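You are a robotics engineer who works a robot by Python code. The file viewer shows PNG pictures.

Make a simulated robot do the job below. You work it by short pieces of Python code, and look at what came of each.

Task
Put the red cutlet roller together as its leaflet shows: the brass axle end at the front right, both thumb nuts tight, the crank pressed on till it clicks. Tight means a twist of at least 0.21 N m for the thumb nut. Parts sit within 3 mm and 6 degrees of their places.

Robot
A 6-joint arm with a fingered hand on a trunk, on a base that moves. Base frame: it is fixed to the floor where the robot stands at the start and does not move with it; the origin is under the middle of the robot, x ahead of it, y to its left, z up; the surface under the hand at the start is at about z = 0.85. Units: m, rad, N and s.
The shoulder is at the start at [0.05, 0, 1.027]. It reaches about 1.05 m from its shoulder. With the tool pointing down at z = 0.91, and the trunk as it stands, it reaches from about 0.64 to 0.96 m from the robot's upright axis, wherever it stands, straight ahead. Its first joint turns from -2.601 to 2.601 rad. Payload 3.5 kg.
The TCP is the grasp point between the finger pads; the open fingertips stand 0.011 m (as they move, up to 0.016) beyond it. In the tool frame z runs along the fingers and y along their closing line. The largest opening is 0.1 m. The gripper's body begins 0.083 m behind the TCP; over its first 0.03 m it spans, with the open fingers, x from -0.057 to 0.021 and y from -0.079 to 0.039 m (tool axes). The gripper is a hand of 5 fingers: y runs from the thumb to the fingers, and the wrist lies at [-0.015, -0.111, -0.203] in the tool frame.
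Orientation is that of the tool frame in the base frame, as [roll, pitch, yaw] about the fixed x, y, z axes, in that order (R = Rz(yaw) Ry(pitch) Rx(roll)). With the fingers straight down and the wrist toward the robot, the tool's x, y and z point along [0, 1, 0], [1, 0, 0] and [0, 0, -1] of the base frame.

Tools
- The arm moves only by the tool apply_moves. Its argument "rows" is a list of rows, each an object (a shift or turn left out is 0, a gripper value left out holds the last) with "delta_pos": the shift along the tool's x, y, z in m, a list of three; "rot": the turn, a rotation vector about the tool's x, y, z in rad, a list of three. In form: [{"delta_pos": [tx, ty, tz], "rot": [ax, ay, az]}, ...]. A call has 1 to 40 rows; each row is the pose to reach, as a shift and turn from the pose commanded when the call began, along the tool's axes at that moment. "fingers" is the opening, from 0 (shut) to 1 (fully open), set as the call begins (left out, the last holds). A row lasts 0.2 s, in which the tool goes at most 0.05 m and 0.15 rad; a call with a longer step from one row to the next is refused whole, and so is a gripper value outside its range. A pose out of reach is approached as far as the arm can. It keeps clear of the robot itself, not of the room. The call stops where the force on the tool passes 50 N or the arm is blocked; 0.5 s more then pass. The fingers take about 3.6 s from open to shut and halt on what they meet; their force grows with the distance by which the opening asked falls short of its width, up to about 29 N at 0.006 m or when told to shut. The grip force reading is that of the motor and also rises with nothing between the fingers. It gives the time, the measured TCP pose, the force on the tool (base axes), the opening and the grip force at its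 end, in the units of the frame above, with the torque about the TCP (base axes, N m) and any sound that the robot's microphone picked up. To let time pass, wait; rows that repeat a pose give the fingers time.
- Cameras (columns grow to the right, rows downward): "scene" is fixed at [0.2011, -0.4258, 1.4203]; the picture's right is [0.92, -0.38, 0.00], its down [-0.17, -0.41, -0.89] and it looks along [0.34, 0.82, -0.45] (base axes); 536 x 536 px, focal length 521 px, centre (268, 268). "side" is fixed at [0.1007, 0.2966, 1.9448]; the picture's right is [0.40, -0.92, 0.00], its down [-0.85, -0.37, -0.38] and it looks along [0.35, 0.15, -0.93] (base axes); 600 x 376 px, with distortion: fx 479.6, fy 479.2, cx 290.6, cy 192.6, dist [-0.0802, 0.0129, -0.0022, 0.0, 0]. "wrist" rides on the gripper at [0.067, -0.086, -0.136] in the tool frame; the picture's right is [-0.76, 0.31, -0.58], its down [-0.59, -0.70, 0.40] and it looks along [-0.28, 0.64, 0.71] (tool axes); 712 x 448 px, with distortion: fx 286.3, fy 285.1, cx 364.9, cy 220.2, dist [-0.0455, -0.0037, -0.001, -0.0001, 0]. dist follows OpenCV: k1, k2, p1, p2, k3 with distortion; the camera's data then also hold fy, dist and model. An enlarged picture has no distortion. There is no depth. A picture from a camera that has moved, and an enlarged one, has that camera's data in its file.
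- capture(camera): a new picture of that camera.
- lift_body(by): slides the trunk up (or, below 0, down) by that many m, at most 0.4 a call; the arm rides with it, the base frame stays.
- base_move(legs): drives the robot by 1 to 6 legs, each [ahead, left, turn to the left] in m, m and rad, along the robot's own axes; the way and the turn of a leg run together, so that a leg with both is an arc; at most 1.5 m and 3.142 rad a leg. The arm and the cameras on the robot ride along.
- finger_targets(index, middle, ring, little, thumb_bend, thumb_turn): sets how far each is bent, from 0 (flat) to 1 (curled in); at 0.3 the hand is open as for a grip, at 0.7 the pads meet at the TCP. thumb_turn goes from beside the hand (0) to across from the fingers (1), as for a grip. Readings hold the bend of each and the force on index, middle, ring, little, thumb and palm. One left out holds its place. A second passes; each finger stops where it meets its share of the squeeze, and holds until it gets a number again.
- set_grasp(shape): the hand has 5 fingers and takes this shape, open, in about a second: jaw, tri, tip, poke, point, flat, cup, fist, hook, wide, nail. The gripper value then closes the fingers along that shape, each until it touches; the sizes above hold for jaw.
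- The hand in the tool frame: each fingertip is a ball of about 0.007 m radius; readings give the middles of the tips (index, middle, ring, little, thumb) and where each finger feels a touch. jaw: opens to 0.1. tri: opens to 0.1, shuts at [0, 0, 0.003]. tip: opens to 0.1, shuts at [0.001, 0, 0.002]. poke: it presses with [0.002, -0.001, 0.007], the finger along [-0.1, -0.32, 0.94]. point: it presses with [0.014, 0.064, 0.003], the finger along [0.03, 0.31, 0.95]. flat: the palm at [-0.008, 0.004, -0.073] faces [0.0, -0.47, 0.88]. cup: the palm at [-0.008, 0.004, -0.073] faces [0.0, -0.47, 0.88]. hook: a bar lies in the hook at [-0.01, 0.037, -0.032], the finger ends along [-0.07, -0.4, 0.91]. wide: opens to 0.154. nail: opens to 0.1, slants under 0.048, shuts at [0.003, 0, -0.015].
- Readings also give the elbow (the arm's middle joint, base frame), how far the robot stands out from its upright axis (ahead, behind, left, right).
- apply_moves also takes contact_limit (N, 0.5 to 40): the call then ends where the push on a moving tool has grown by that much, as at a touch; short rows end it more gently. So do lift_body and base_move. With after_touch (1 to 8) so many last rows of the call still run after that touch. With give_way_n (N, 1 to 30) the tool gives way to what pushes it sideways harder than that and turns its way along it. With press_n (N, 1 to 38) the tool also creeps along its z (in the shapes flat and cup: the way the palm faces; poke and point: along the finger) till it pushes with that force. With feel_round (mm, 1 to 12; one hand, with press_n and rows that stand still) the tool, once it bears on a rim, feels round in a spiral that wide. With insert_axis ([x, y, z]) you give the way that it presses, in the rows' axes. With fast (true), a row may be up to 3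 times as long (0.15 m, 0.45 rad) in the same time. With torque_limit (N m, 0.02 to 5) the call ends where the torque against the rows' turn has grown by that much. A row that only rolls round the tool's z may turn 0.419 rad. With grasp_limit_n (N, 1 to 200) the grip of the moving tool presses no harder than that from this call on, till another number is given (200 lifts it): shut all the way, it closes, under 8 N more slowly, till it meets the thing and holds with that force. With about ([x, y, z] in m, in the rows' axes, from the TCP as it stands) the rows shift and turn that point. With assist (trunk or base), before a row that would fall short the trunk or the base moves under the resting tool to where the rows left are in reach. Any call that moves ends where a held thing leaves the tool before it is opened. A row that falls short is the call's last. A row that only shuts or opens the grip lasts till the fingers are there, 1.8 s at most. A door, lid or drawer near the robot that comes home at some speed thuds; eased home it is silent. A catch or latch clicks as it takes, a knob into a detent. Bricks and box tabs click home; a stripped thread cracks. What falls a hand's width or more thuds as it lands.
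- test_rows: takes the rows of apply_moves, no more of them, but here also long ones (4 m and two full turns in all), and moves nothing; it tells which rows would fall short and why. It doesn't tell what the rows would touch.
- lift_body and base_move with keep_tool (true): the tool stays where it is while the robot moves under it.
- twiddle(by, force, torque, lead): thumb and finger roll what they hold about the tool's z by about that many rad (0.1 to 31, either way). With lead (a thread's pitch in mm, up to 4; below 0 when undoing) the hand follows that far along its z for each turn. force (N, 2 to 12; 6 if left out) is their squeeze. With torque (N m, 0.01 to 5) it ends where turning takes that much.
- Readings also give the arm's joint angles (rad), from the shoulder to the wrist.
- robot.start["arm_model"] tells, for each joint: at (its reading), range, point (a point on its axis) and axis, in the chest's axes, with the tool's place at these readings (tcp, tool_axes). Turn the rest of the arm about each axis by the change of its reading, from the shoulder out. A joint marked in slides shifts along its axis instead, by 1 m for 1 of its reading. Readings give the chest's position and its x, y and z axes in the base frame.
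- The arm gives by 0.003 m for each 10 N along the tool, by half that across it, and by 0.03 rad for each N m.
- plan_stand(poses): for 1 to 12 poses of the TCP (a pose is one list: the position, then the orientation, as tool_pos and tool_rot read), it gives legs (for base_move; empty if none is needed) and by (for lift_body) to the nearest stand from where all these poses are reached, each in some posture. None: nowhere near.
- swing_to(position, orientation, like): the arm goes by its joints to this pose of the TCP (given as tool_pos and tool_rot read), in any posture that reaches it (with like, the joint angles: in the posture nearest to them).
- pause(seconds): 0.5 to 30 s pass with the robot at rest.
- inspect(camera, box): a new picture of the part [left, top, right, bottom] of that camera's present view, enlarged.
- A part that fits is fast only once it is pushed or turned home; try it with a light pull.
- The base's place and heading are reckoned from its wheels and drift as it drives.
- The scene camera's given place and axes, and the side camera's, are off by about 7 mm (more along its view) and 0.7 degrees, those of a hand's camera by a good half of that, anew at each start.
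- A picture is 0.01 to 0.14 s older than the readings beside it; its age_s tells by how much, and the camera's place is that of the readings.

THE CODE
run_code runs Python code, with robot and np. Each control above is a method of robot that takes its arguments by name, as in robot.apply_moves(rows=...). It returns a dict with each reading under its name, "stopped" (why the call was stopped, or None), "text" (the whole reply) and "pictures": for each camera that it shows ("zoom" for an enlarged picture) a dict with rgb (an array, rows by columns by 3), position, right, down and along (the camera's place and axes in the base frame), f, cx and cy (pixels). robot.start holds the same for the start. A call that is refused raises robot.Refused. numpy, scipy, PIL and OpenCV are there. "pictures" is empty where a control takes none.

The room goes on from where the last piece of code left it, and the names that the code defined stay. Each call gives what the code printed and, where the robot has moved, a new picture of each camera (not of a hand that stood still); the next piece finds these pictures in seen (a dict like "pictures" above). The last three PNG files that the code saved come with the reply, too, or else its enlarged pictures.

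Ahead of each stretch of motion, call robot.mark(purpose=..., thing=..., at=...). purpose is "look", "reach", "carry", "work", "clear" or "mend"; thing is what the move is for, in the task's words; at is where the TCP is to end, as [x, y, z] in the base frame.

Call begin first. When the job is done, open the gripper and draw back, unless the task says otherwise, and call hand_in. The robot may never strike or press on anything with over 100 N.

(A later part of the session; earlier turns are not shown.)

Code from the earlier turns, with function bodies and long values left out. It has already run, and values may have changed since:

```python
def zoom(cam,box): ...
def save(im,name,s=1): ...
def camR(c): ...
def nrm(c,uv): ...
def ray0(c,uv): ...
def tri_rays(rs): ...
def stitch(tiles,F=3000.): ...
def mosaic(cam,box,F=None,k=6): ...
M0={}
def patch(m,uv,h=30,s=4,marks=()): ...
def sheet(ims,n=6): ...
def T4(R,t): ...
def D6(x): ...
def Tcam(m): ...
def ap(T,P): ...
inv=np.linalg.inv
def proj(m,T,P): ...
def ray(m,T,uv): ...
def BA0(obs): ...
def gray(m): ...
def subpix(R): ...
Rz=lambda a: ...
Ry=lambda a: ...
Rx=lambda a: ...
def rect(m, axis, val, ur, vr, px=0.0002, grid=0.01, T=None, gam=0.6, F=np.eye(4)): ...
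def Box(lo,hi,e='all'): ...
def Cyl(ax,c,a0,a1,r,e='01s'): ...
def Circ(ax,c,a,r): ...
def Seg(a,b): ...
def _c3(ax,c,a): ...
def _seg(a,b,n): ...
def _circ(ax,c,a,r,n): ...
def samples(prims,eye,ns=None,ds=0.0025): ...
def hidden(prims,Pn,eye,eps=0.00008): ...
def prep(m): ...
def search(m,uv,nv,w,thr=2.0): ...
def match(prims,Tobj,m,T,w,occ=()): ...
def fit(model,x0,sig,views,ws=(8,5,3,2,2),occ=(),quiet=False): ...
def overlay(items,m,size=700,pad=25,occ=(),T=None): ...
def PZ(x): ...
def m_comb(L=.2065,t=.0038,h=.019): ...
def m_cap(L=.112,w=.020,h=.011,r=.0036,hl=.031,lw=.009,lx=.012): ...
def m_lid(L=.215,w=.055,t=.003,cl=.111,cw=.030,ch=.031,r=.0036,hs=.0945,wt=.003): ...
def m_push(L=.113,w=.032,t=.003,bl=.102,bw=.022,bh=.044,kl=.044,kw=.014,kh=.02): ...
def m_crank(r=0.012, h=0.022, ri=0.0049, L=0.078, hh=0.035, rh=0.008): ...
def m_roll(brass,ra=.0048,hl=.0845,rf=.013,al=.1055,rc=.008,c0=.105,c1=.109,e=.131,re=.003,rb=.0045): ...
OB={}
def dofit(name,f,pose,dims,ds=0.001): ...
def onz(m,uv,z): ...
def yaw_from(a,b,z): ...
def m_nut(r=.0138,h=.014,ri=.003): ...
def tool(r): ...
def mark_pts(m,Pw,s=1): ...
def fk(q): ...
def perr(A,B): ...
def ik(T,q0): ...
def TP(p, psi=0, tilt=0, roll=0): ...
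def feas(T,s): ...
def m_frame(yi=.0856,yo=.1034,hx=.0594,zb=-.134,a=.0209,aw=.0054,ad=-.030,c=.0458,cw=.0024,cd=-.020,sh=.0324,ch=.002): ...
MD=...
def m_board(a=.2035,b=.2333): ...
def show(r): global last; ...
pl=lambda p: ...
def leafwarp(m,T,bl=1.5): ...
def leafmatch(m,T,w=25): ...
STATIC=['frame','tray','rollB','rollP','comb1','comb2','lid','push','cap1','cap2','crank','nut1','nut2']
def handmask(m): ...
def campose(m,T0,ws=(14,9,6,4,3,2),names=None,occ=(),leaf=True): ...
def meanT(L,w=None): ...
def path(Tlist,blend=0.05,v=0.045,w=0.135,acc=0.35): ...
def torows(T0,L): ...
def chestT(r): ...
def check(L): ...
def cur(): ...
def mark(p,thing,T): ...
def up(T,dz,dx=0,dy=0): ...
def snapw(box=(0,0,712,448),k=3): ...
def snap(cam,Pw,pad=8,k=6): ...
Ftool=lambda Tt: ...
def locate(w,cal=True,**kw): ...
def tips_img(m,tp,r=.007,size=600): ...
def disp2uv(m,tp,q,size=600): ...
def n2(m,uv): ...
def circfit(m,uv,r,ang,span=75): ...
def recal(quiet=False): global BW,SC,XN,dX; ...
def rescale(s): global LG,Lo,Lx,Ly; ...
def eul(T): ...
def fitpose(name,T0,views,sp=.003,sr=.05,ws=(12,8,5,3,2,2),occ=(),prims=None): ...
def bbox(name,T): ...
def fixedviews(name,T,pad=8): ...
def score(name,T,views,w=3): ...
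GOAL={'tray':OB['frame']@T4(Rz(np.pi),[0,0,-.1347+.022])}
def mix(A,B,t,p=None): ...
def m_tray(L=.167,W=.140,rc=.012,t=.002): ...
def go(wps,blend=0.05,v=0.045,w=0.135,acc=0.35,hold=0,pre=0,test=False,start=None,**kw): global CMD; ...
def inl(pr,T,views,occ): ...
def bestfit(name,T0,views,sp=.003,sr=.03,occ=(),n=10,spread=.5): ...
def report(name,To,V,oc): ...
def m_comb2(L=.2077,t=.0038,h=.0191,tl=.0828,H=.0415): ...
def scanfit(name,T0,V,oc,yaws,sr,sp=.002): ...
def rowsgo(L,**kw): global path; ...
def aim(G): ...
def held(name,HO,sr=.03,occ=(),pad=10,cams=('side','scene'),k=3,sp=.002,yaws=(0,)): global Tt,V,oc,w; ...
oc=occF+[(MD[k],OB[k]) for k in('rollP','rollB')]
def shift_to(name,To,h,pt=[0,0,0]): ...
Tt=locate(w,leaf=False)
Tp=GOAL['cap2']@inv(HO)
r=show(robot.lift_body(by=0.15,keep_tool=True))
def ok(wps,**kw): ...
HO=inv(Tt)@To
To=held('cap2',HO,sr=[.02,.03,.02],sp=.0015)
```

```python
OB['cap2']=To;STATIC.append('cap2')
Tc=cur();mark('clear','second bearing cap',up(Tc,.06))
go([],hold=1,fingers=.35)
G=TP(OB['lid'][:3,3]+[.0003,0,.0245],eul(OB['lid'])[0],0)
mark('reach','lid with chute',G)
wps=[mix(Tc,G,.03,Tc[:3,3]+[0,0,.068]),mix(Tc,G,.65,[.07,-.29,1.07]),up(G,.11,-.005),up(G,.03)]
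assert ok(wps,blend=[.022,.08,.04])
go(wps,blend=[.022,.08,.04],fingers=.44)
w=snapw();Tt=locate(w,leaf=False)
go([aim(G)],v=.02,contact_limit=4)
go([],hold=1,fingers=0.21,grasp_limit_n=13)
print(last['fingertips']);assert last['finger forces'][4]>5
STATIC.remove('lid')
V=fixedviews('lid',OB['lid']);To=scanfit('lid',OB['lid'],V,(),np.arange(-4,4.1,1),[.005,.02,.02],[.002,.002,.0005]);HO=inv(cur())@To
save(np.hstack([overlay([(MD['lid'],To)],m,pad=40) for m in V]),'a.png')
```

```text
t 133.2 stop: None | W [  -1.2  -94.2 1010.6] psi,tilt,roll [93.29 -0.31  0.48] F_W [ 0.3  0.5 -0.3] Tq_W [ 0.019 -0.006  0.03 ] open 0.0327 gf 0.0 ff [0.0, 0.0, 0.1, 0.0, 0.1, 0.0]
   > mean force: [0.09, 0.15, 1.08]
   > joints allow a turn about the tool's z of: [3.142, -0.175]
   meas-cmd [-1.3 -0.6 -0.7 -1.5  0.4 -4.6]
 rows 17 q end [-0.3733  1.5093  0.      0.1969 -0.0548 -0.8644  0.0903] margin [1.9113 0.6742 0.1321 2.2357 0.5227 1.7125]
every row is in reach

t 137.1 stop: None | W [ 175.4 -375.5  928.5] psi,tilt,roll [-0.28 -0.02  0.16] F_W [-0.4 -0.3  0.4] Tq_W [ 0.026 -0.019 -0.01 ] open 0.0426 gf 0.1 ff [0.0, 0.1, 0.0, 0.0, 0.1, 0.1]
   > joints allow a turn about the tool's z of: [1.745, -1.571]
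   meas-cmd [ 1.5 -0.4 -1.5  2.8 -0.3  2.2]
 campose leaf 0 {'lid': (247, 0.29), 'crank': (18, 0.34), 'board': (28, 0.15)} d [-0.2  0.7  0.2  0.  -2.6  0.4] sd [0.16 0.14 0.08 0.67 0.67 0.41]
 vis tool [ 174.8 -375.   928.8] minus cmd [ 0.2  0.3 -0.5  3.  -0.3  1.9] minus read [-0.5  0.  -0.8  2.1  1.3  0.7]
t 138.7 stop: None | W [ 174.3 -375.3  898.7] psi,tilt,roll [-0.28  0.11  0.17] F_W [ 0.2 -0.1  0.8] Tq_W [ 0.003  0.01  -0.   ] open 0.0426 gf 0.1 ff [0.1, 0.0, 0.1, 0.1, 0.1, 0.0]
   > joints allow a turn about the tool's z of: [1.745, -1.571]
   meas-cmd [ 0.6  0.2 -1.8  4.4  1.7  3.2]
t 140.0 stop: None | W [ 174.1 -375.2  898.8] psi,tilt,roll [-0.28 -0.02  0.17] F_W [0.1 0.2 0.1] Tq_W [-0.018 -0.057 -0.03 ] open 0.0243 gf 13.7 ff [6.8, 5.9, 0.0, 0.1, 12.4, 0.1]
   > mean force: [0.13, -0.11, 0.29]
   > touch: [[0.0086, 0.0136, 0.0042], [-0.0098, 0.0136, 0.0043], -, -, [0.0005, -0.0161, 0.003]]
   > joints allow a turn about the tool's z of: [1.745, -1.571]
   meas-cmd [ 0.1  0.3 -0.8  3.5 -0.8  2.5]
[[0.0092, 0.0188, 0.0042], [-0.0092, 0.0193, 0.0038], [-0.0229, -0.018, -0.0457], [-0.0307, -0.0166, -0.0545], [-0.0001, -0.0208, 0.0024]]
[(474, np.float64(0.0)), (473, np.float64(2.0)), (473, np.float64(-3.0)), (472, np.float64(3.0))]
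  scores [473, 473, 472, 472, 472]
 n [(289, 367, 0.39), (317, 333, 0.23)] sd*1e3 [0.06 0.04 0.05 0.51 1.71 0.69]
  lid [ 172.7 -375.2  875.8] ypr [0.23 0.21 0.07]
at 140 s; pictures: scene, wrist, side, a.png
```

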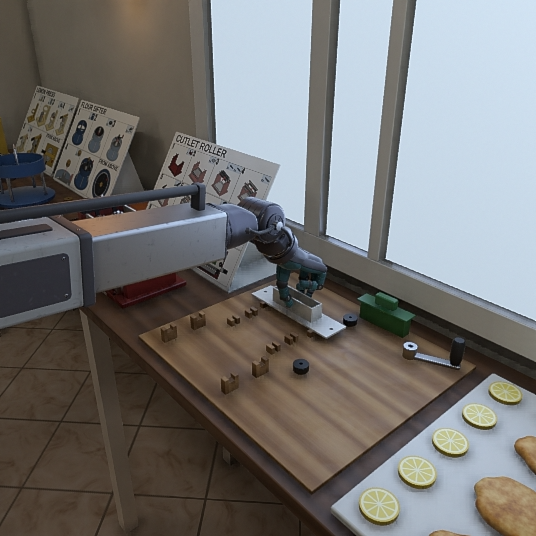

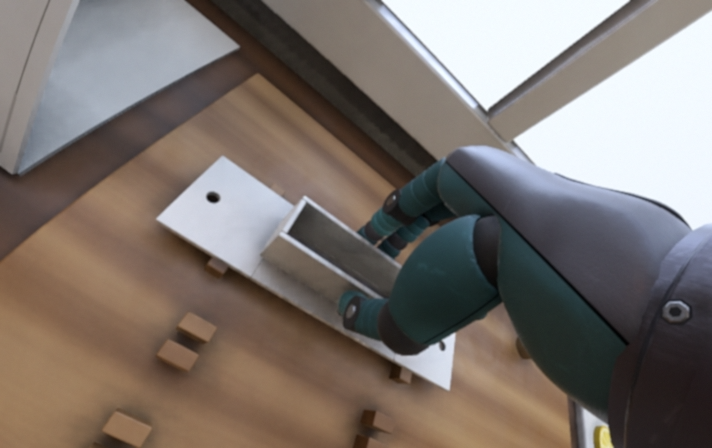

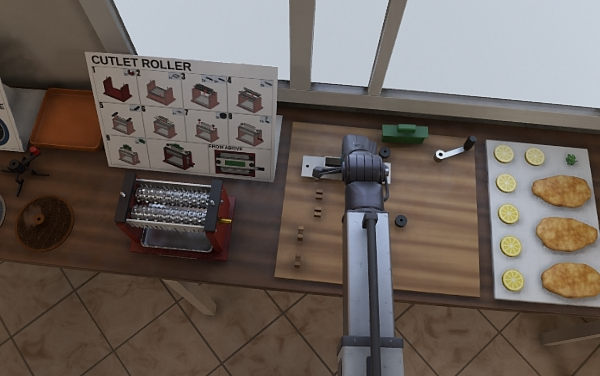

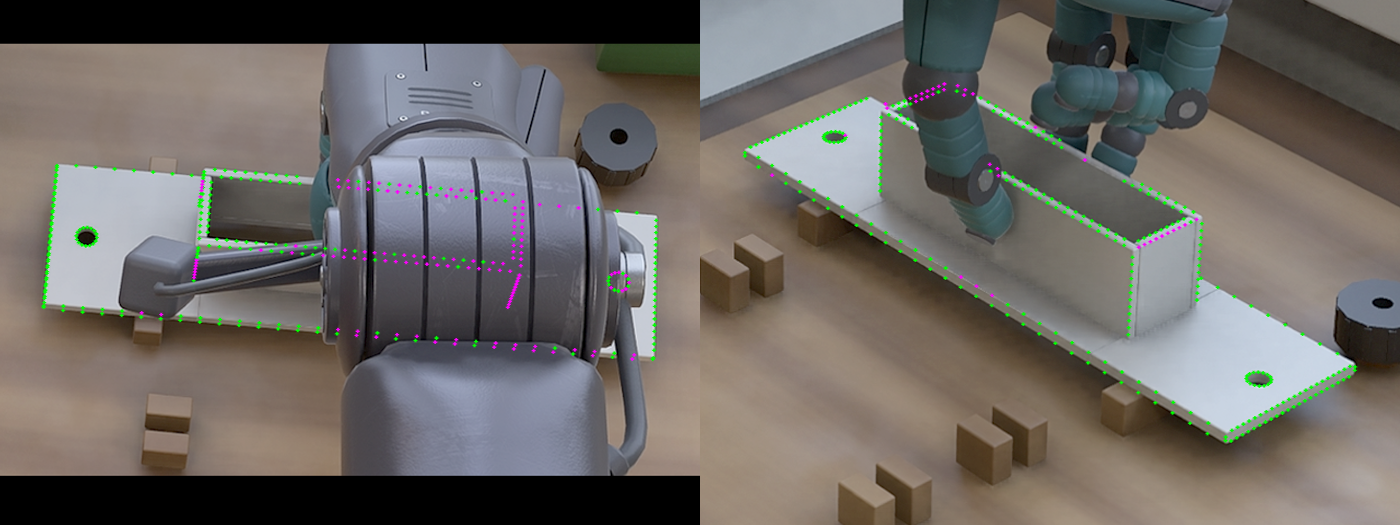

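```python
GOAL['lid']=OB['frame']@T4(np.eye(3),[0,0,.0158])
Tp=GOAL['lid']@inv(HO);Tc=cur()
mark('carry','lid with chute',Tp)
wps=[up(Tc,.07),up(Tp,.062,.07,-.25),up(Tp,.062),up(Tp,.028)]
assert ok(wps,blend=[.04,.07,.02],acc=.25)
go(wps,blend=[.04,.07,.02],acc=.25)
To=held('lid',HO,sr=[.03,.05,.02],yaws=np.arange(-4,4.1,1))
def holes(To): print('holes off mm',np.round((ap(inv(OB['frame'])@To,[[0,.095,-.0036],[0,-.095,-.0036]])-[[0,.095,.0325],[0,-.095,.0325]])*1000,1).tolist())
holes(To)
```

```text
rows 16 q end [-1.0076  1.7174  0.      0.1789 -0.432  -1.2258  0.7507] margin [1.5581 0.624  0.1314 2.4303 0.7445 2.2513]
every row is in reach

t 143.6 stop: None | W [  -0.1    1.6 1069.8] psi,tilt,roll [-0.34 -0.24 -0.01] F_W [-0.1  0.  -1.1] Tq_W [ 0.019 -0.006  0.01 ] open 0.0244 gf 12.7 ff [6.9, 5.9, 0.0, 0.0, 12.8, 0.0]
   > touch: [[0.0091, 0.0142, 0.0042], [-0.0093, 0.0135, 0.004], -, -, [0.0014, -0.0161, 0.003]]
   > joints allow a turn about the tool's z of: [1.396, -1.745]
   meas-cmd [-1.1  1.8  1.2  0.8 -1.2  4.7]
 campose leaf 79 {'frame': (178, 0.57), 'board': (7, 1.53), 'tray': (91, 0.94), 'rollB': (24, 0.91), 'comb2': (65, 0.32), 'cap1': (66, 0.45), 'cap2': (64, 0.58)} d [-0.2 -1.2 -0.6  0.4 -0.   0.1] sd [0.11 0.09 0.04 0.25 0.35 0.23]
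 vis tool [   0.7    1.3 1070.5] minus cmd [ 0.2  0.5  1.2 -0.7 -2.2  4.2] minus read [ 0.4  1.1  0.8  0.2 -0.3  0.2]
[(552, np.float64(-1.0)), (551, np.float64(-3.0)), (551, np.float64(-2.0)), (550, np.float64(1.0))]
  scores [551, 551, 549, 548, 548]
 n [(306, 382, 0.79), (286, 294, 0.32), (262, 293, 0.52)] sd*1e3 [0.04 0.02 0.04 0.42 1.18 0.42]
  lid [  -0.4    1.6 1046.7] ypr [-0.33 -0.08  0.26]
  off goal mm [-0.2  1.7 29.4] deg [ 0.25 -0.09 -0.35]
holes off mm [[0.4, 1.7, 9.6], [-0.8, 1.7, 8.7]]
at 144 s; pictures: scene, wrist, side, a.png
```

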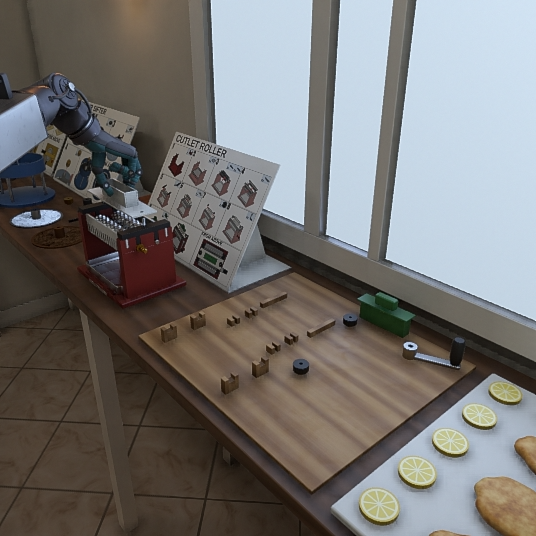

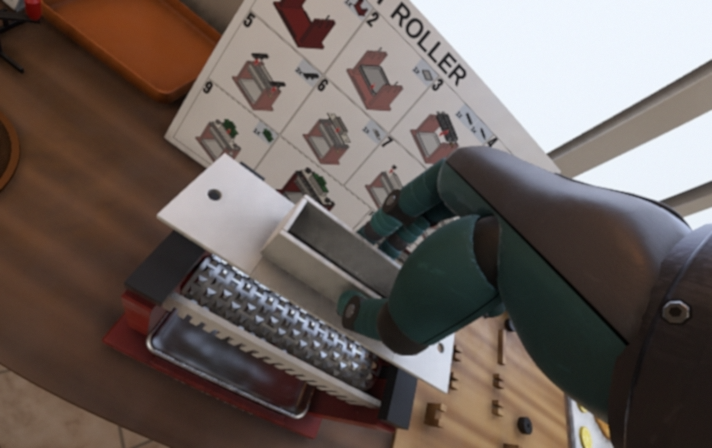

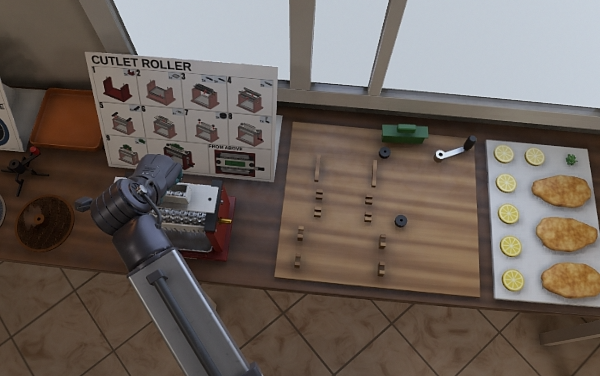

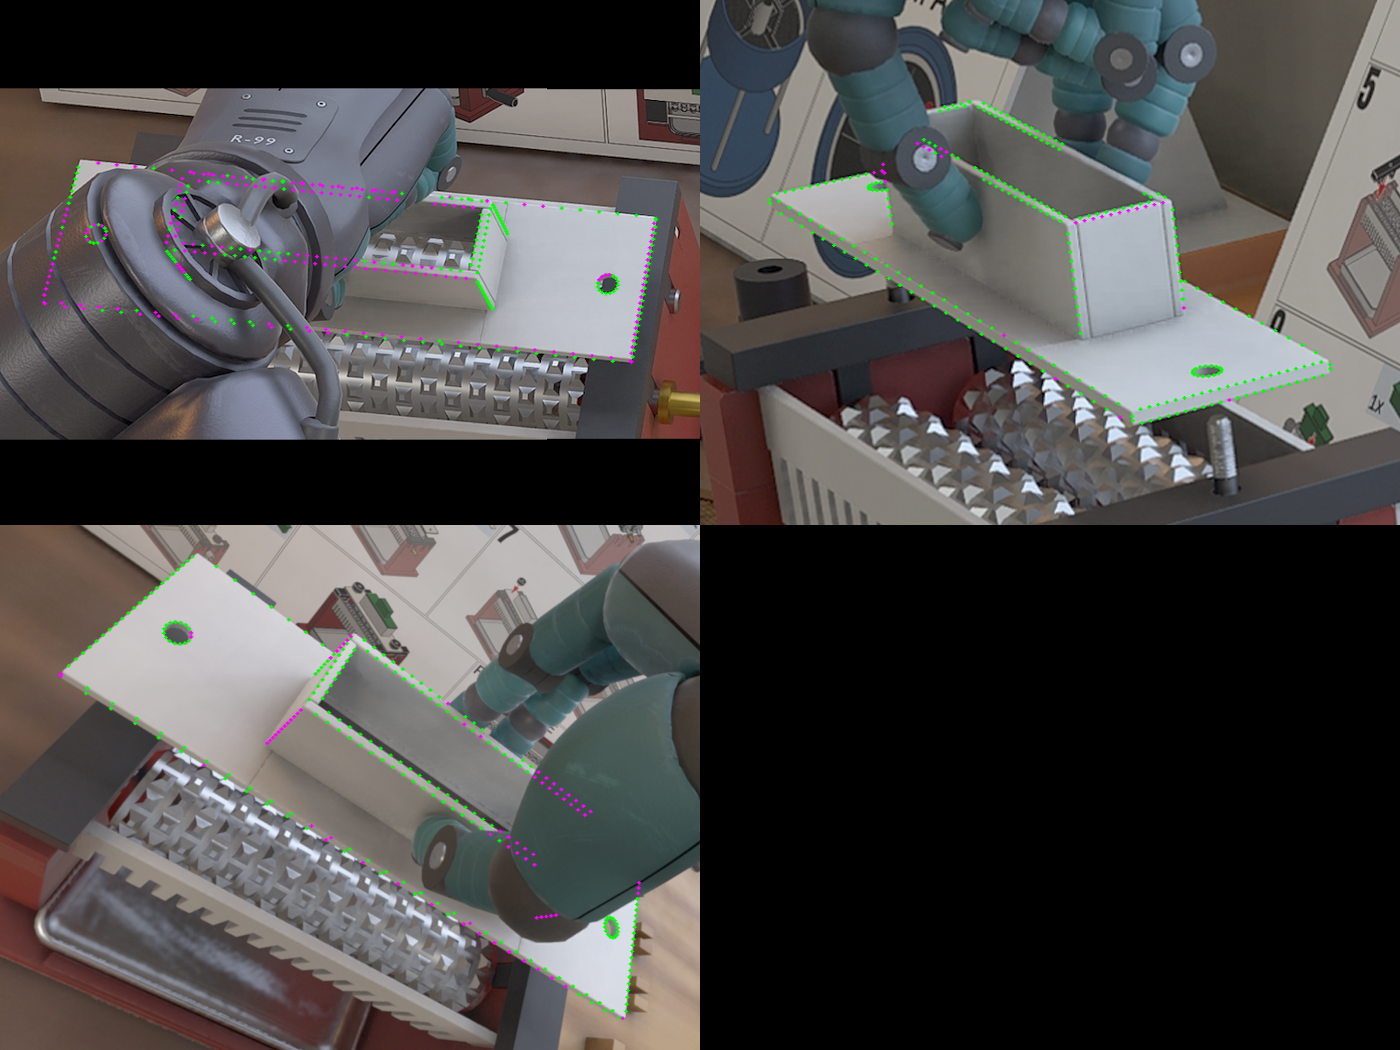

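```python
To2=bestfit('lid',To,V[:2],sp=.001,sr=.01,occ=oc,n=4);holes(To2)
To=meanT([To,To2]);HOv=inv(Tt)@To
d=GOAL['lid'][:3,3]-To[:3,3]+[0,0,.0232]
Tn=T4(Rz(-perr(To,GOAL['lid'])[5])@cur()[:3,:3],cur()[:3,3]+d)
go([Tn],v=.004,acc=.6,contact_limit=3)
To=held('lid',HOv,sr=[.01,.02,.01],sp=.001);holes(To)
To2=bestfit('lid',To,V[:2],sp=.001,sr=.01,occ=oc,n=4);holes(To2)
```

```text
scores [405, 404, 403, 402]
 n [(306, 383, 0.6), (287, 296, 0.28)] sd*1e3 [0.05 0.05 0.05 0.49 1.67 0.62]
  lid [  -0.2    1.9 1046.6] ypr [-0.28 -0.    0.35]
holes off mm [[0.5, 1.9, 9.6], [-0.4, 1.9, 8.5]]
t 144.5 stop: None | W [  -0.3   -1.6 1064.5] psi,tilt,roll [-0.35 -0.24 -0.01] F_W [-0.6  1.3  0. ] Tq_W [-0.016  0.016  0.03 ] open 0.0244 gf 12.9 ff [7.0, 5.9, 0.0, 0.0, 12.9, 0.0]
   > touch: [[0.0081, 0.0141, 0.004], [-0.0094, 0.0147, 0.0038], -, -, [0.001, -0.0158, 0.0035]]
   > joints allow a turn about the tool's z of: [1.396, -1.745]
   meas-cmd [-0.9 -0.6  1.5  0.7 -1.  -1.9]
 campose leaf 79 {'frame': (180, 0.63), 'board': (5, 1.56), 'tray': (89, 0.98), 'rollB': (25, 0.88), 'comb2': (67, 0.27), 'cap1': (68, 0.48), 'cap2': (62, 0.7)} d [-0.2 -0.2 -0.5 -1.2  0.6 -0.4] sd [0.1  0.08 0.04 0.24 0.33 0.22]
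 vis tool [   0.5   -1.3 1064.2] minus cmd [ 0.3  0.   0.4  0.  -1.8 -1. ] minus read [-0.3  0.2  0.4 -1.   0.6 -0.6]
[(611, 0)]
  scores [610, 610, 609, 608, 608]
 n [(304, 383, 0.42), (287, 293, 0.3), (260, 290, 0.42)] sd*1e3 [0.03 0.02 0.04 0.43 1.05 0.36]
  lid [  -0.8   -0.9 1040.5] ypr [-0.38  0.01  0.29]
  off goal mm [-0.5 -0.9 23.3] deg [ 0.28 -0.   -0.4 ]
holes off mm [[0.2, -0.9, 3.4], [-1.2, -0.9, 2.5]]
  scores [432, 431, 431, 430]
 n [(301, 383, 0.43), (287, 294, 0.23)] sd*1e3 [0.05 0.05 0.05 0.5  1.45 0.54]
  lid [  -0.8   -1.  1040.7] ypr [-0.37  0.04  0.35]
holes off mm [[0.1, -0.9, 3.7], [-1.2, -0.9, 2.5]]
at 145 s; pictures: scene, wrist, side, a.png
```

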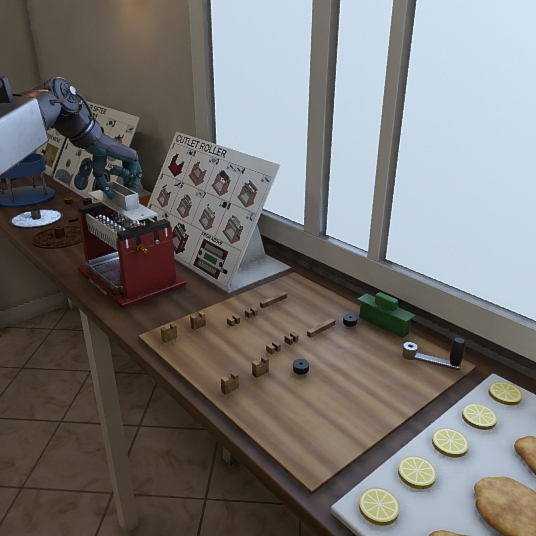

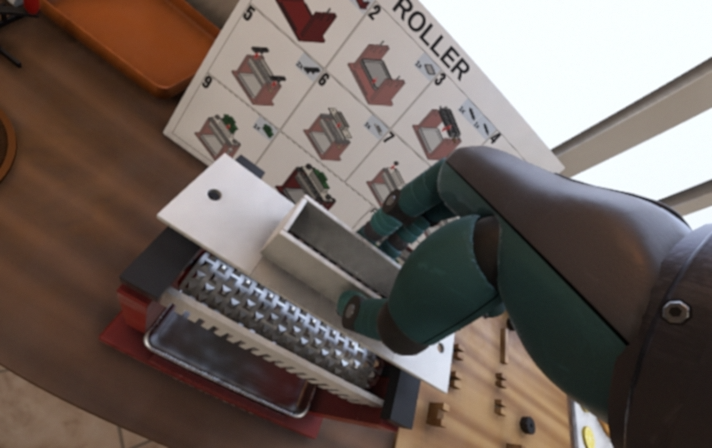

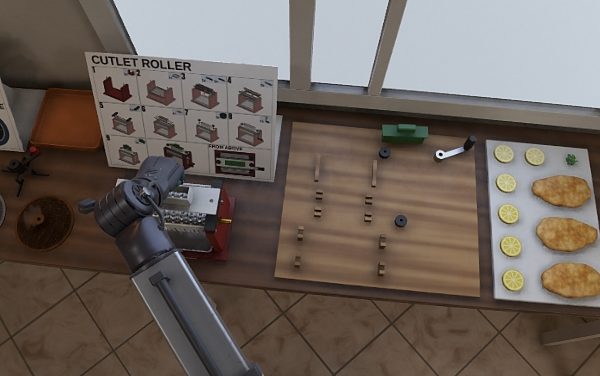

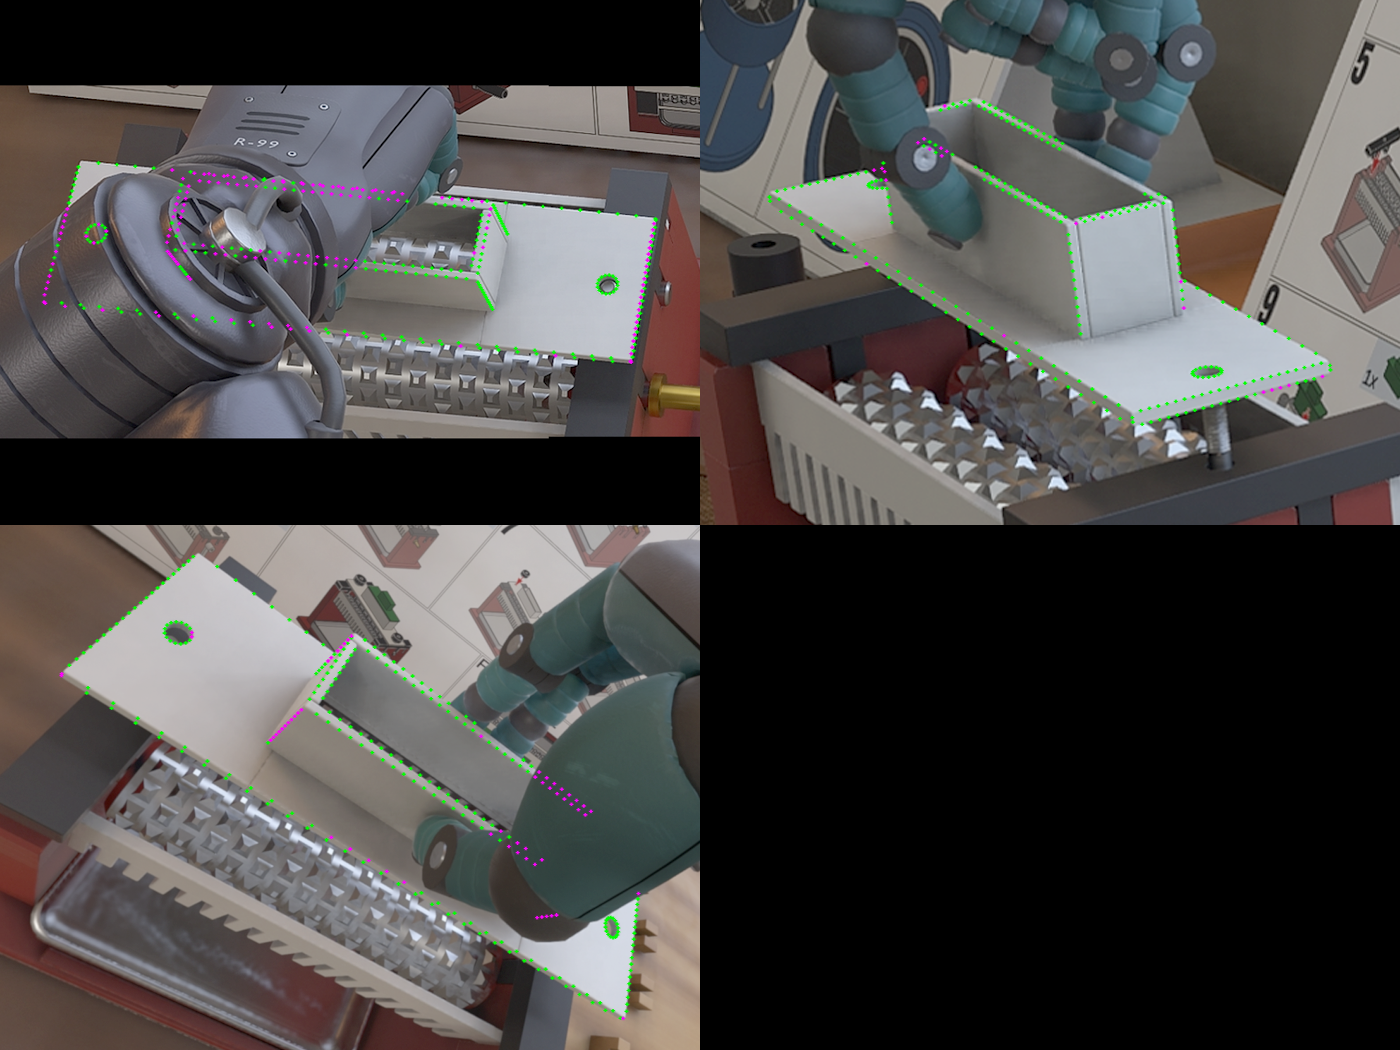

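```python
HOv=inv(Tt)@To
Tn=T4(Rz(np.radians(.3))@cur()[:3,:3],cur()[:3,3]+[.00055,.0012,-.0008])
rowsgo([Tn]+[up(Tn,-z) for z in(.001,.003,.006,.010,.014,.018,.021,.023,.024)],contact_limit=5)
To=held('lid',HOv,sr=[.02,.02,.01],sp=.0015);holes(To)
```

```text
t 147.3 stop: stopped in row 10: the force on the tool changed by as much as was asked; the commanded pose now lies on the row's line, as far along as the tool got | W [   1.1   -0.3 1041.2] psi,tilt,roll [ 0.23 -0.24 -0.01] F_W [-0.9 -0.   1.9] Tq_W [ 0.027  0.086 -0.01 ] open 0.0238 gf 12.8 ff [7.3, 5.5, 0.0, 0.1, 12.9, 0.1]
   > touch: [[0.0078, 0.0139, 0.0037], [-0.0096, 0.0142, 0.0033], -, -, [-0.0002, -0.017, 0.0033]]
   > joints allow a turn about the tool's z of: [1.396, -1.745]
   > stopped in row 10: the force on the tool changed by as much as was asked; the commanded pose now lies on the row's line, as far along as the tool got
   meas-cmd [ 0.4 -0.2  0.   0.6 -0.8  3.3]
 campose leaf 80 {'frame': (239, 0.46), 'board': (3, 1.36), 'tray': (87, 1.12), 'rollB': (17, 0.6), 'comb1': (8, 0.33), 'comb2': (66, 0.27), 'cap1': (74, 0.66), 'cap2': (50, 0.59)} d [ 0.4 -0.6 -0.5 -1.5  1.8  1.1] sd [0.08 0.06 0.03 0.21 0.28 0.2 ]
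 vis tool [   1.4   -0.2 1041.6] minus cmd [ 0.6 -0.   0.3 -0.8 -1.5  2.1] minus read [ 0.1 -0.2  0.8 -0.9 -0.2 -2.3]
[(601, 0)]
  scores [603, 603, 603, 602, 602]
 n [(302, 373, 0.5), (282, 286, 0.22), (250, 278, 0.35)] sd*1e3 [0.03 0.02 0.04 0.42 1.03 0.35]
  lid [   0.1   -0.4 1017.7] ypr [0.01 0.12 0.04]
  off goal mm [ 0.4 -0.3  0.4] deg [ 0.03  0.11 -0.01]
holes off mm [[0.4, -0.3, -19.8], [0.4, -0.3, -19.9]]
at 147 s; pictures: scene, wrist, side, a.png
```

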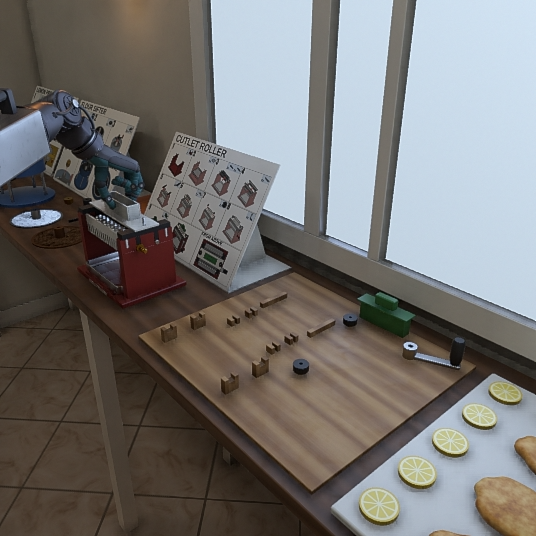

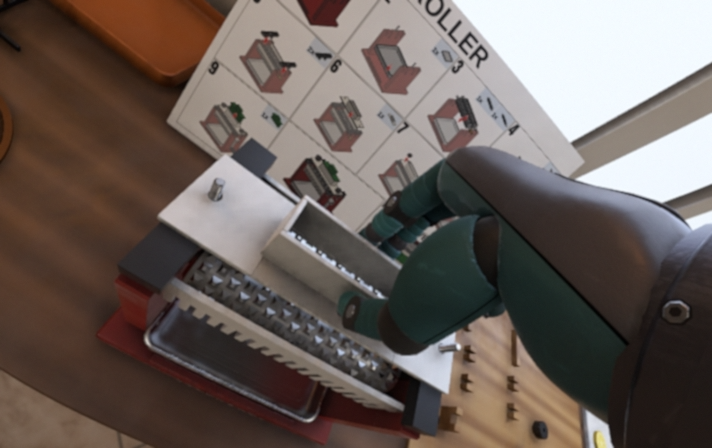

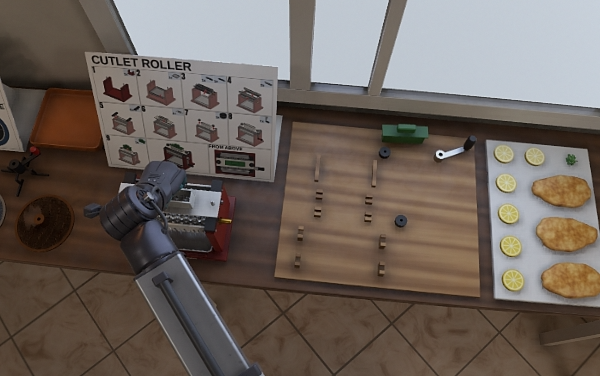

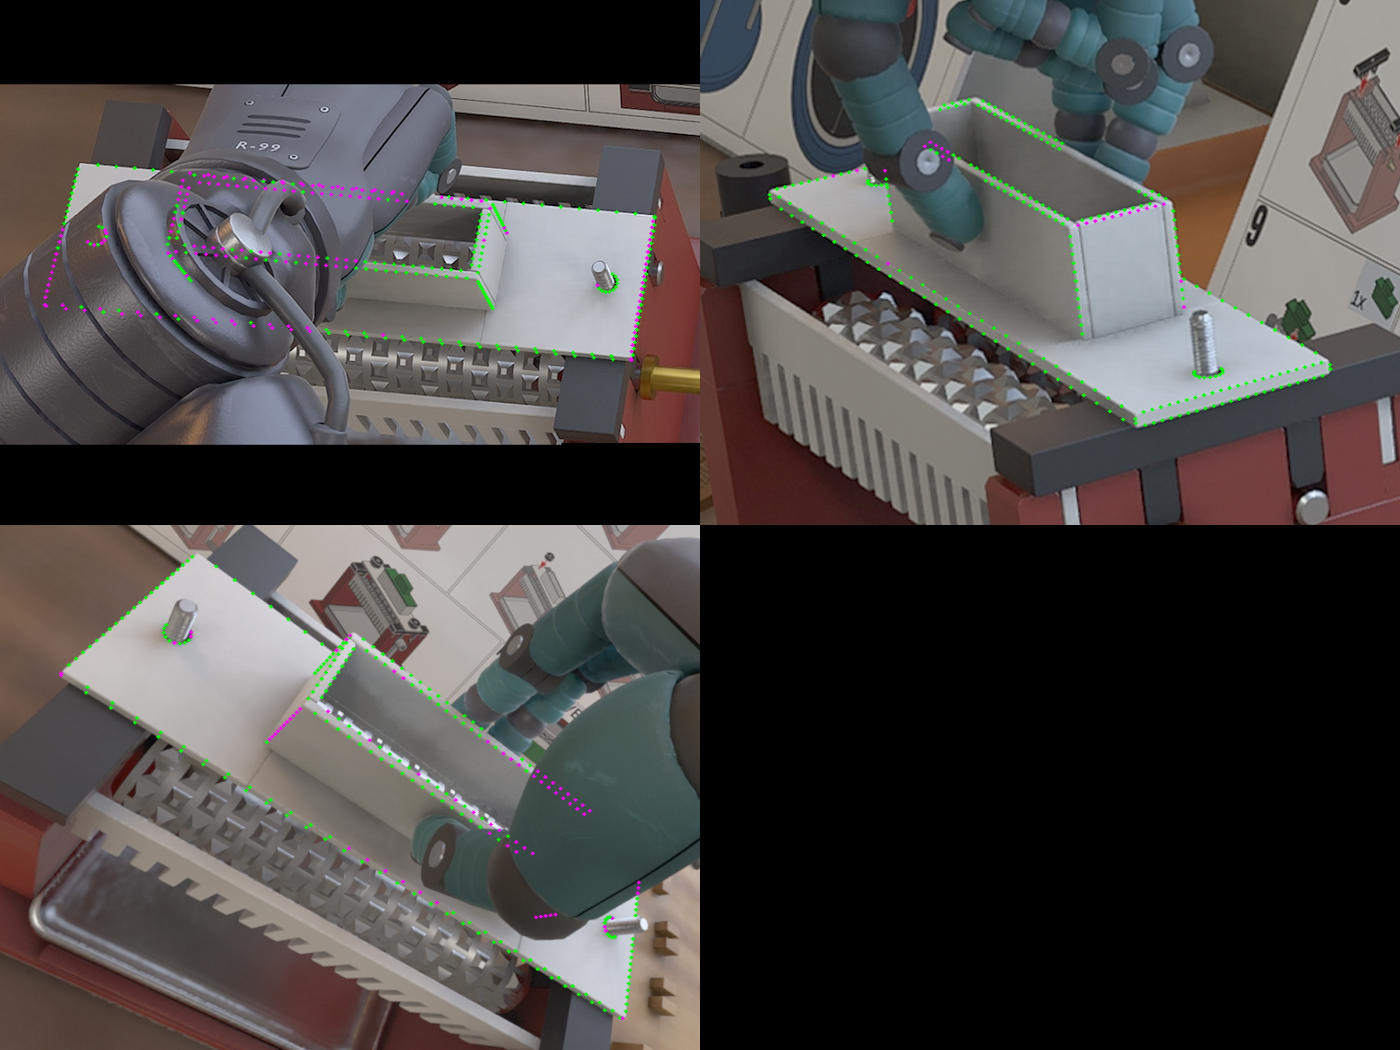

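```python
OB['lid']=To;STATIC.append('lid')
save(np.hstack([rect(M0['side'],'z',OB[k][2,3],(OB[k][1,3]+.02,OB[k][1,3]-.02),(OB[k][0,3]-.02,OB[k][0,3]+.02),px=.00008)[:495,:495] for k in('nut1','nut2')]),'b.png')
def nutphase(m,T):
    t=np.radians(np.arange(0,360,2.));Pn=np.c_[np.cos(t),np.sin(t),0*t]
    uv=proj(m,m['T'],ap(T,.0138*Pn));nv=proj(m,m['T'],ap(T,.0148*Pn))-uv;L=np.linalg.norm(nv,axis=1);off,o=search(m,uv,nv/L[:,None],2)
    c=((off/L)[o]*np.exp(12j*t[o])).mean();return np.degrees(np.angle(c))/12,abs(c)
PH={k:nutphase(M0['side'],T4(np.eye(3),OB[k][:3,3])) for k in('nut1','nut2')};print(PH)
Tc=cur();mark('clear','lid with chute',up(Tc,.05))
go([],hold=1,fingers=.44)
go([up(Tc,.045)],acc=.6)
G=TP(OB['nut1'][:3,3]+[0,0,-.003],PH['nut1'][0]+15,0)
mark('reach','thumb nut',G)
show(robot.set_grasp(shape='tip'))
wps=[mix(Tc,G,.6,[.03,-.33,1.09]),up(G,.11),up(G,.024)]
assert ok(wps,blend=[.1,.04])
go(wps,blend=[.1,.04],fingers=.42)
print(last['fingertips'])
w=snapw();Tt=locate(w,leaf=False,cal=False)
tp=ap(Tt,last['fingertips']);m=snap('scene',tp,15);save(np.hstack([tips_img(m,tp),tips_img(w,tp)]),'a.png')
```

```text
{'nut1': (np.float64(-0.02456308828072741), np.float64(0.08704168410529974)), 'nut2': (np.float64(-6.505233464112666), np.float64(0.0801907527313521))}
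t 149.0 stop: None | W [   1.2   -0.5 1040.7] psi,tilt,roll [ 0.11 -0.3  -0.12] F_W [-0.1 -0.1 -0.1] Tq_W [-0.016 -0.016  0.03 ] open 0.0433 gf 0.1 ff [0.1, 0.1, 0.0, 0.0, 0.1, 0.0]
   > mean force: [0.12, -0.02, 0.72]
   > joints allow a turn about the tool's z of: [1.396, -1.745]
   meas-cmd [ 0.3 -0.3 -0.5 -1.6 -1.6  0.6]
t 150.2 stop: None | W [  -0.4    0.1 1086. ] psi,tilt,roll [ 0.11 -0.3  -0.12] F_W [-0.6 -0.6 -0.7] Tq_W [-0.003  0.022  0.01 ] open 0.0433 gf 0.1 ff [0.0, 0.1, 0.1, 0.0, 0.1, 0.0]
   > joints allow a turn about the tool's z of: [1.396, -1.571]
   meas-cmd [-1.2  0.3 -0.2 -1.6 -1.6  0.6]
t 151.1 stop: None | W [  -0.2   -0.2 1085.9] psi,tilt,roll [ 0.11 -0.3  -0.12] F_W [-0.8 -0.1  0.4] Tq_W [0.009 0.029 0.01 ] open 0.1002 gf 0.0 ff [0.0, 0.0, 0.0, 0.0, 0.0, 0.0]
 rows 16 q end [-0.0946  1.4444  0.      0.0997  0.3656 -0.8875 -0.6298] margin [1.5795 0.6285 0.0685 2.4541 0.7719 2.3019]
every row is in reach

t 154.8 stop: None | W [  54.3 -513.9  898.3] psi,tilt,roll [14.66 -0.01  0.23] F_W [-0.2 -0.4  0. ] Tq_W [-0.003 -0.01  -0.04 ] open 0.0497 gf 0.1 ff [0.0, 0.0, 0.0, 0.1, 0.1, 0.0]
   > joints allow a turn about the tool's z of: [2.793, -2.094]
   meas-cmd [ 1.1 -2.7 -0.4  3.9  0.8 -5.4]
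[[0.0008, 0.0305, 0.0039], [-0.0091, -0.0119, -0.0316], [-0.0241, -0.0179, -0.0412], [-0.0335, -0.0164, -0.0483], [-0.0001, -0.0291, 0.0028]]
 campose leaf 0 {'push': (101, 0.51), 'nut1': (61, 0.41), 'nut2': (75, 0.49), 'board': (32, 0.22)} d [-1.3 -0.3 -0.4 -2.2  0.7  0.2] sd [0.13 0.17 0.12 0.61 0.49 0.38]
 vis tool [  53.3 -512.5  898.9] minus cmd [-0.4  0.   0.4  2.6  2.6 -6.8] minus read [-1.   0.7 -0.4 -1.3  0.9 -1.7]
at 155 s; pictures: scene, wrist, side, b.png, a.png
```

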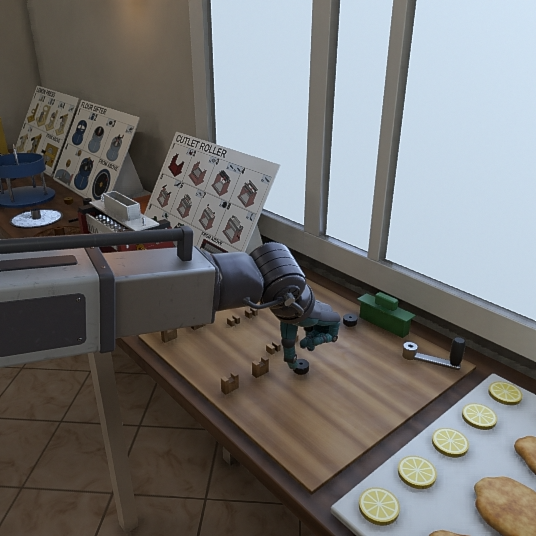

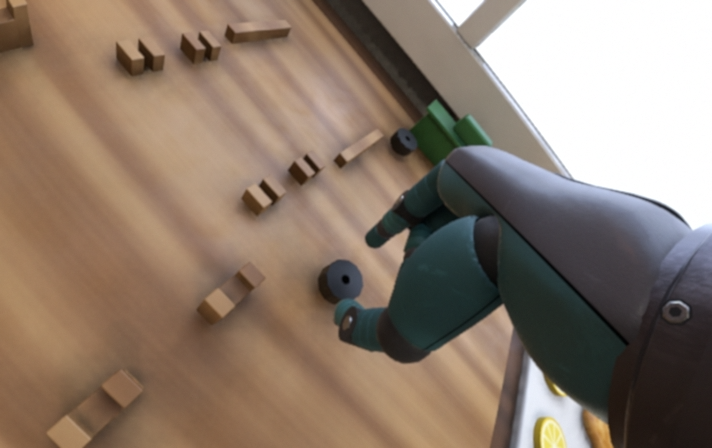

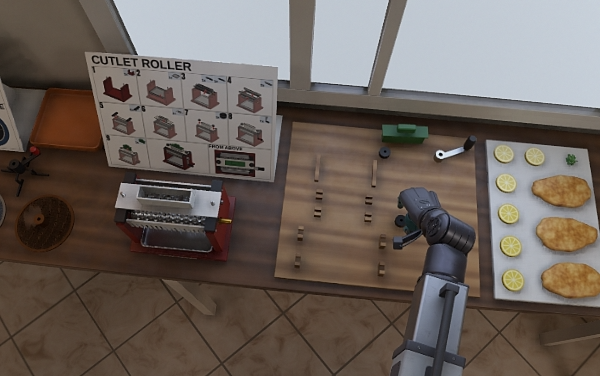

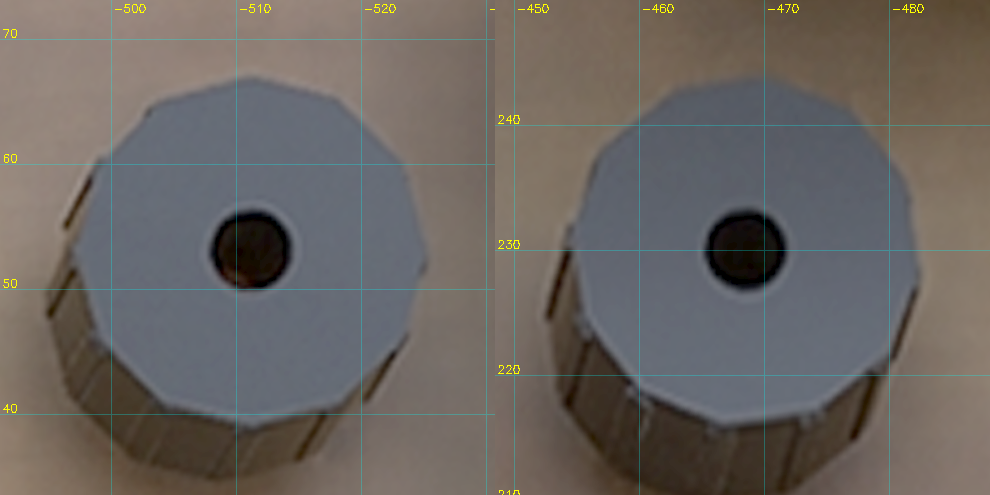

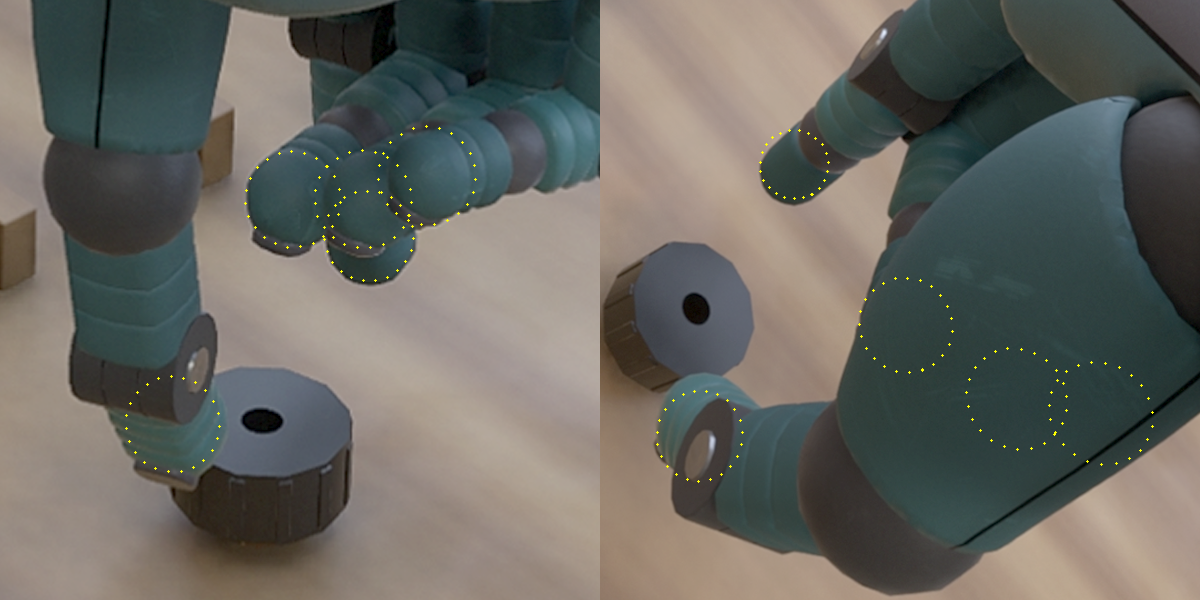

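```python
G2=G@T4(np.eye(3),[-.0004,0,0])
go([aim(G2)],v=.015,contact_limit=4)
w=snapw();Tt=locate(w,leaf=False,cal=False);print('nut in tool',np.round((inv(Tt)@OB['nut1'])[:3,3]*1000,1),last['fingertips'])
assert np.abs((inv(Tt)@OB['nut1'])[0,3]-.0004)<.0015
go([],hold=1,fingers=0.19,grasp_limit_n=10)
print(last['fingertips'])
STATIC.remove('nut1')
def m_nut2(R=.0141,h=.0131,ri=.0031,rb=.007,H=.0184):
    t=np.radians(np.arange(13)*30.);v=np.c_[R*np.cos(t),R*np.sin(t),0*t]
    return [Cyl(2,[0,0],-h,0,.0139,'01s'),Circ(2,[0,0],0,ri),Cyl(2,[0,0],-H,-h,rb,'')]
MD['nut1']=m_nut2();MD['nut2']=m_nut2()
GOAL['nut1']=OB['frame']@T4(np.eye(3),[0,.095,.0163+.0184]);GOAL['nut2']=OB['frame']@T4(np.eye(3),[0,-.095,.0163+.0184])
Tcw=w['T'];w=snapw((260,180,480,380),4);w['T']=Tcw;handmask(w)
V=fixedviews('nut1',OB['nut1'])+[w];To=bestfit('nut1',OB['nut1'],V,sp=.002,sr=[.05,.05,1e-4],n=8);HO=inv(Tt)@To;print(HO[:3,3]*1000)
report('nut1',To,V,())
```

```text
t 156.9 stop: None | W [  53.5 -511.   875.1] psi,tilt,roll [15.18 -0.01  0.17] F_W [-0.5  0.1  0.8] Tq_W [-0.016  0.016 -0.01 ] open 0.0336 gf 0.1 ff [0.0, 0.0, 0.1, 0.1, 0.0, 0.0]
   > joints allow a turn about the tool's z of: [2.967, -2.094]
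   meas-cmd [-0.2  0.5  0.7  4.2  1.8  0.2]
 campose leaf 0 {'push': (104, 0.42), 'nut1': (72, 0.51), 'nut2': (75, 0.51), 'board': (15, 0.12)} d [-0.2 -1.3 -0.8 -5.2 -0.5  1. ] sd [0.29 0.36 0.47 1.38 1.44 0.89]
 vis tool [  52.6 -510.6  875.8] minus cmd [-1.   0.7  1.   2.1  5.9 -4.2] minus read [-0.6  0.7  0.7 -1.6  3.7 -3.5]
nut in tool [-0.7  0.4 -2. ] [[0.0002, 0.0268, 0.0039], [-0.0091, -0.0119, -0.0316], [-0.0241, -0.0179, -0.0412], [-0.0332, -0.0161, -0.0494], [-0.0001, -0.0291, 0.0028]]
t 162.5 stop: None | W [  53.9 -510.8  875. ] psi,tilt,roll [15.18 -0.01  0.17] F_W [-1.3 -0.4  0.5] Tq_W [ 0.035  0.01  -0.   ] open 0.0211 gf 9.9 ff [7.9, 0.0, 0.0, 0.1, 7.9, 0.0]
   > mean force: [0.03, -0.18, -0.19]
   > touch: [[0.0007, 0.0097, 0.0033], -, -, -, [0.0004, -0.0155, 0.0023]]
   > joints allow a turn about the tool's z of: [2.967, -2.094]
   meas-cmd [0.3 0.5 0.3 3.4 1.5 0.1]
[[0.001, 0.0136, 0.0024], [-0.009, -0.0149, -0.0378], [-0.023, -0.0175, -0.0463], [-0.0317, -0.0164, -0.055], [-0.0001, -0.0225, 0.0024]]
  scores [78, 78, 77, 77, 77, 77, 53, 38]
 n [(33, 34, 0.65), (43, 45, 0.35), (53, 56, 0.66)] sd*1e3 [0.08 0.05 0.09 6.59 8.65 0.1 ]
  nut1 [  50.  -511.4  878.1] ypr [0.75 0.88 0.4 ]
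[-0.1435 -2.6957 -2.3457]
  off goal mm [  50.3 -606.4 -158. ] deg [0.38 0.87 0.73]
at 162 s; pictures: scene, wrist, side, a.png
```

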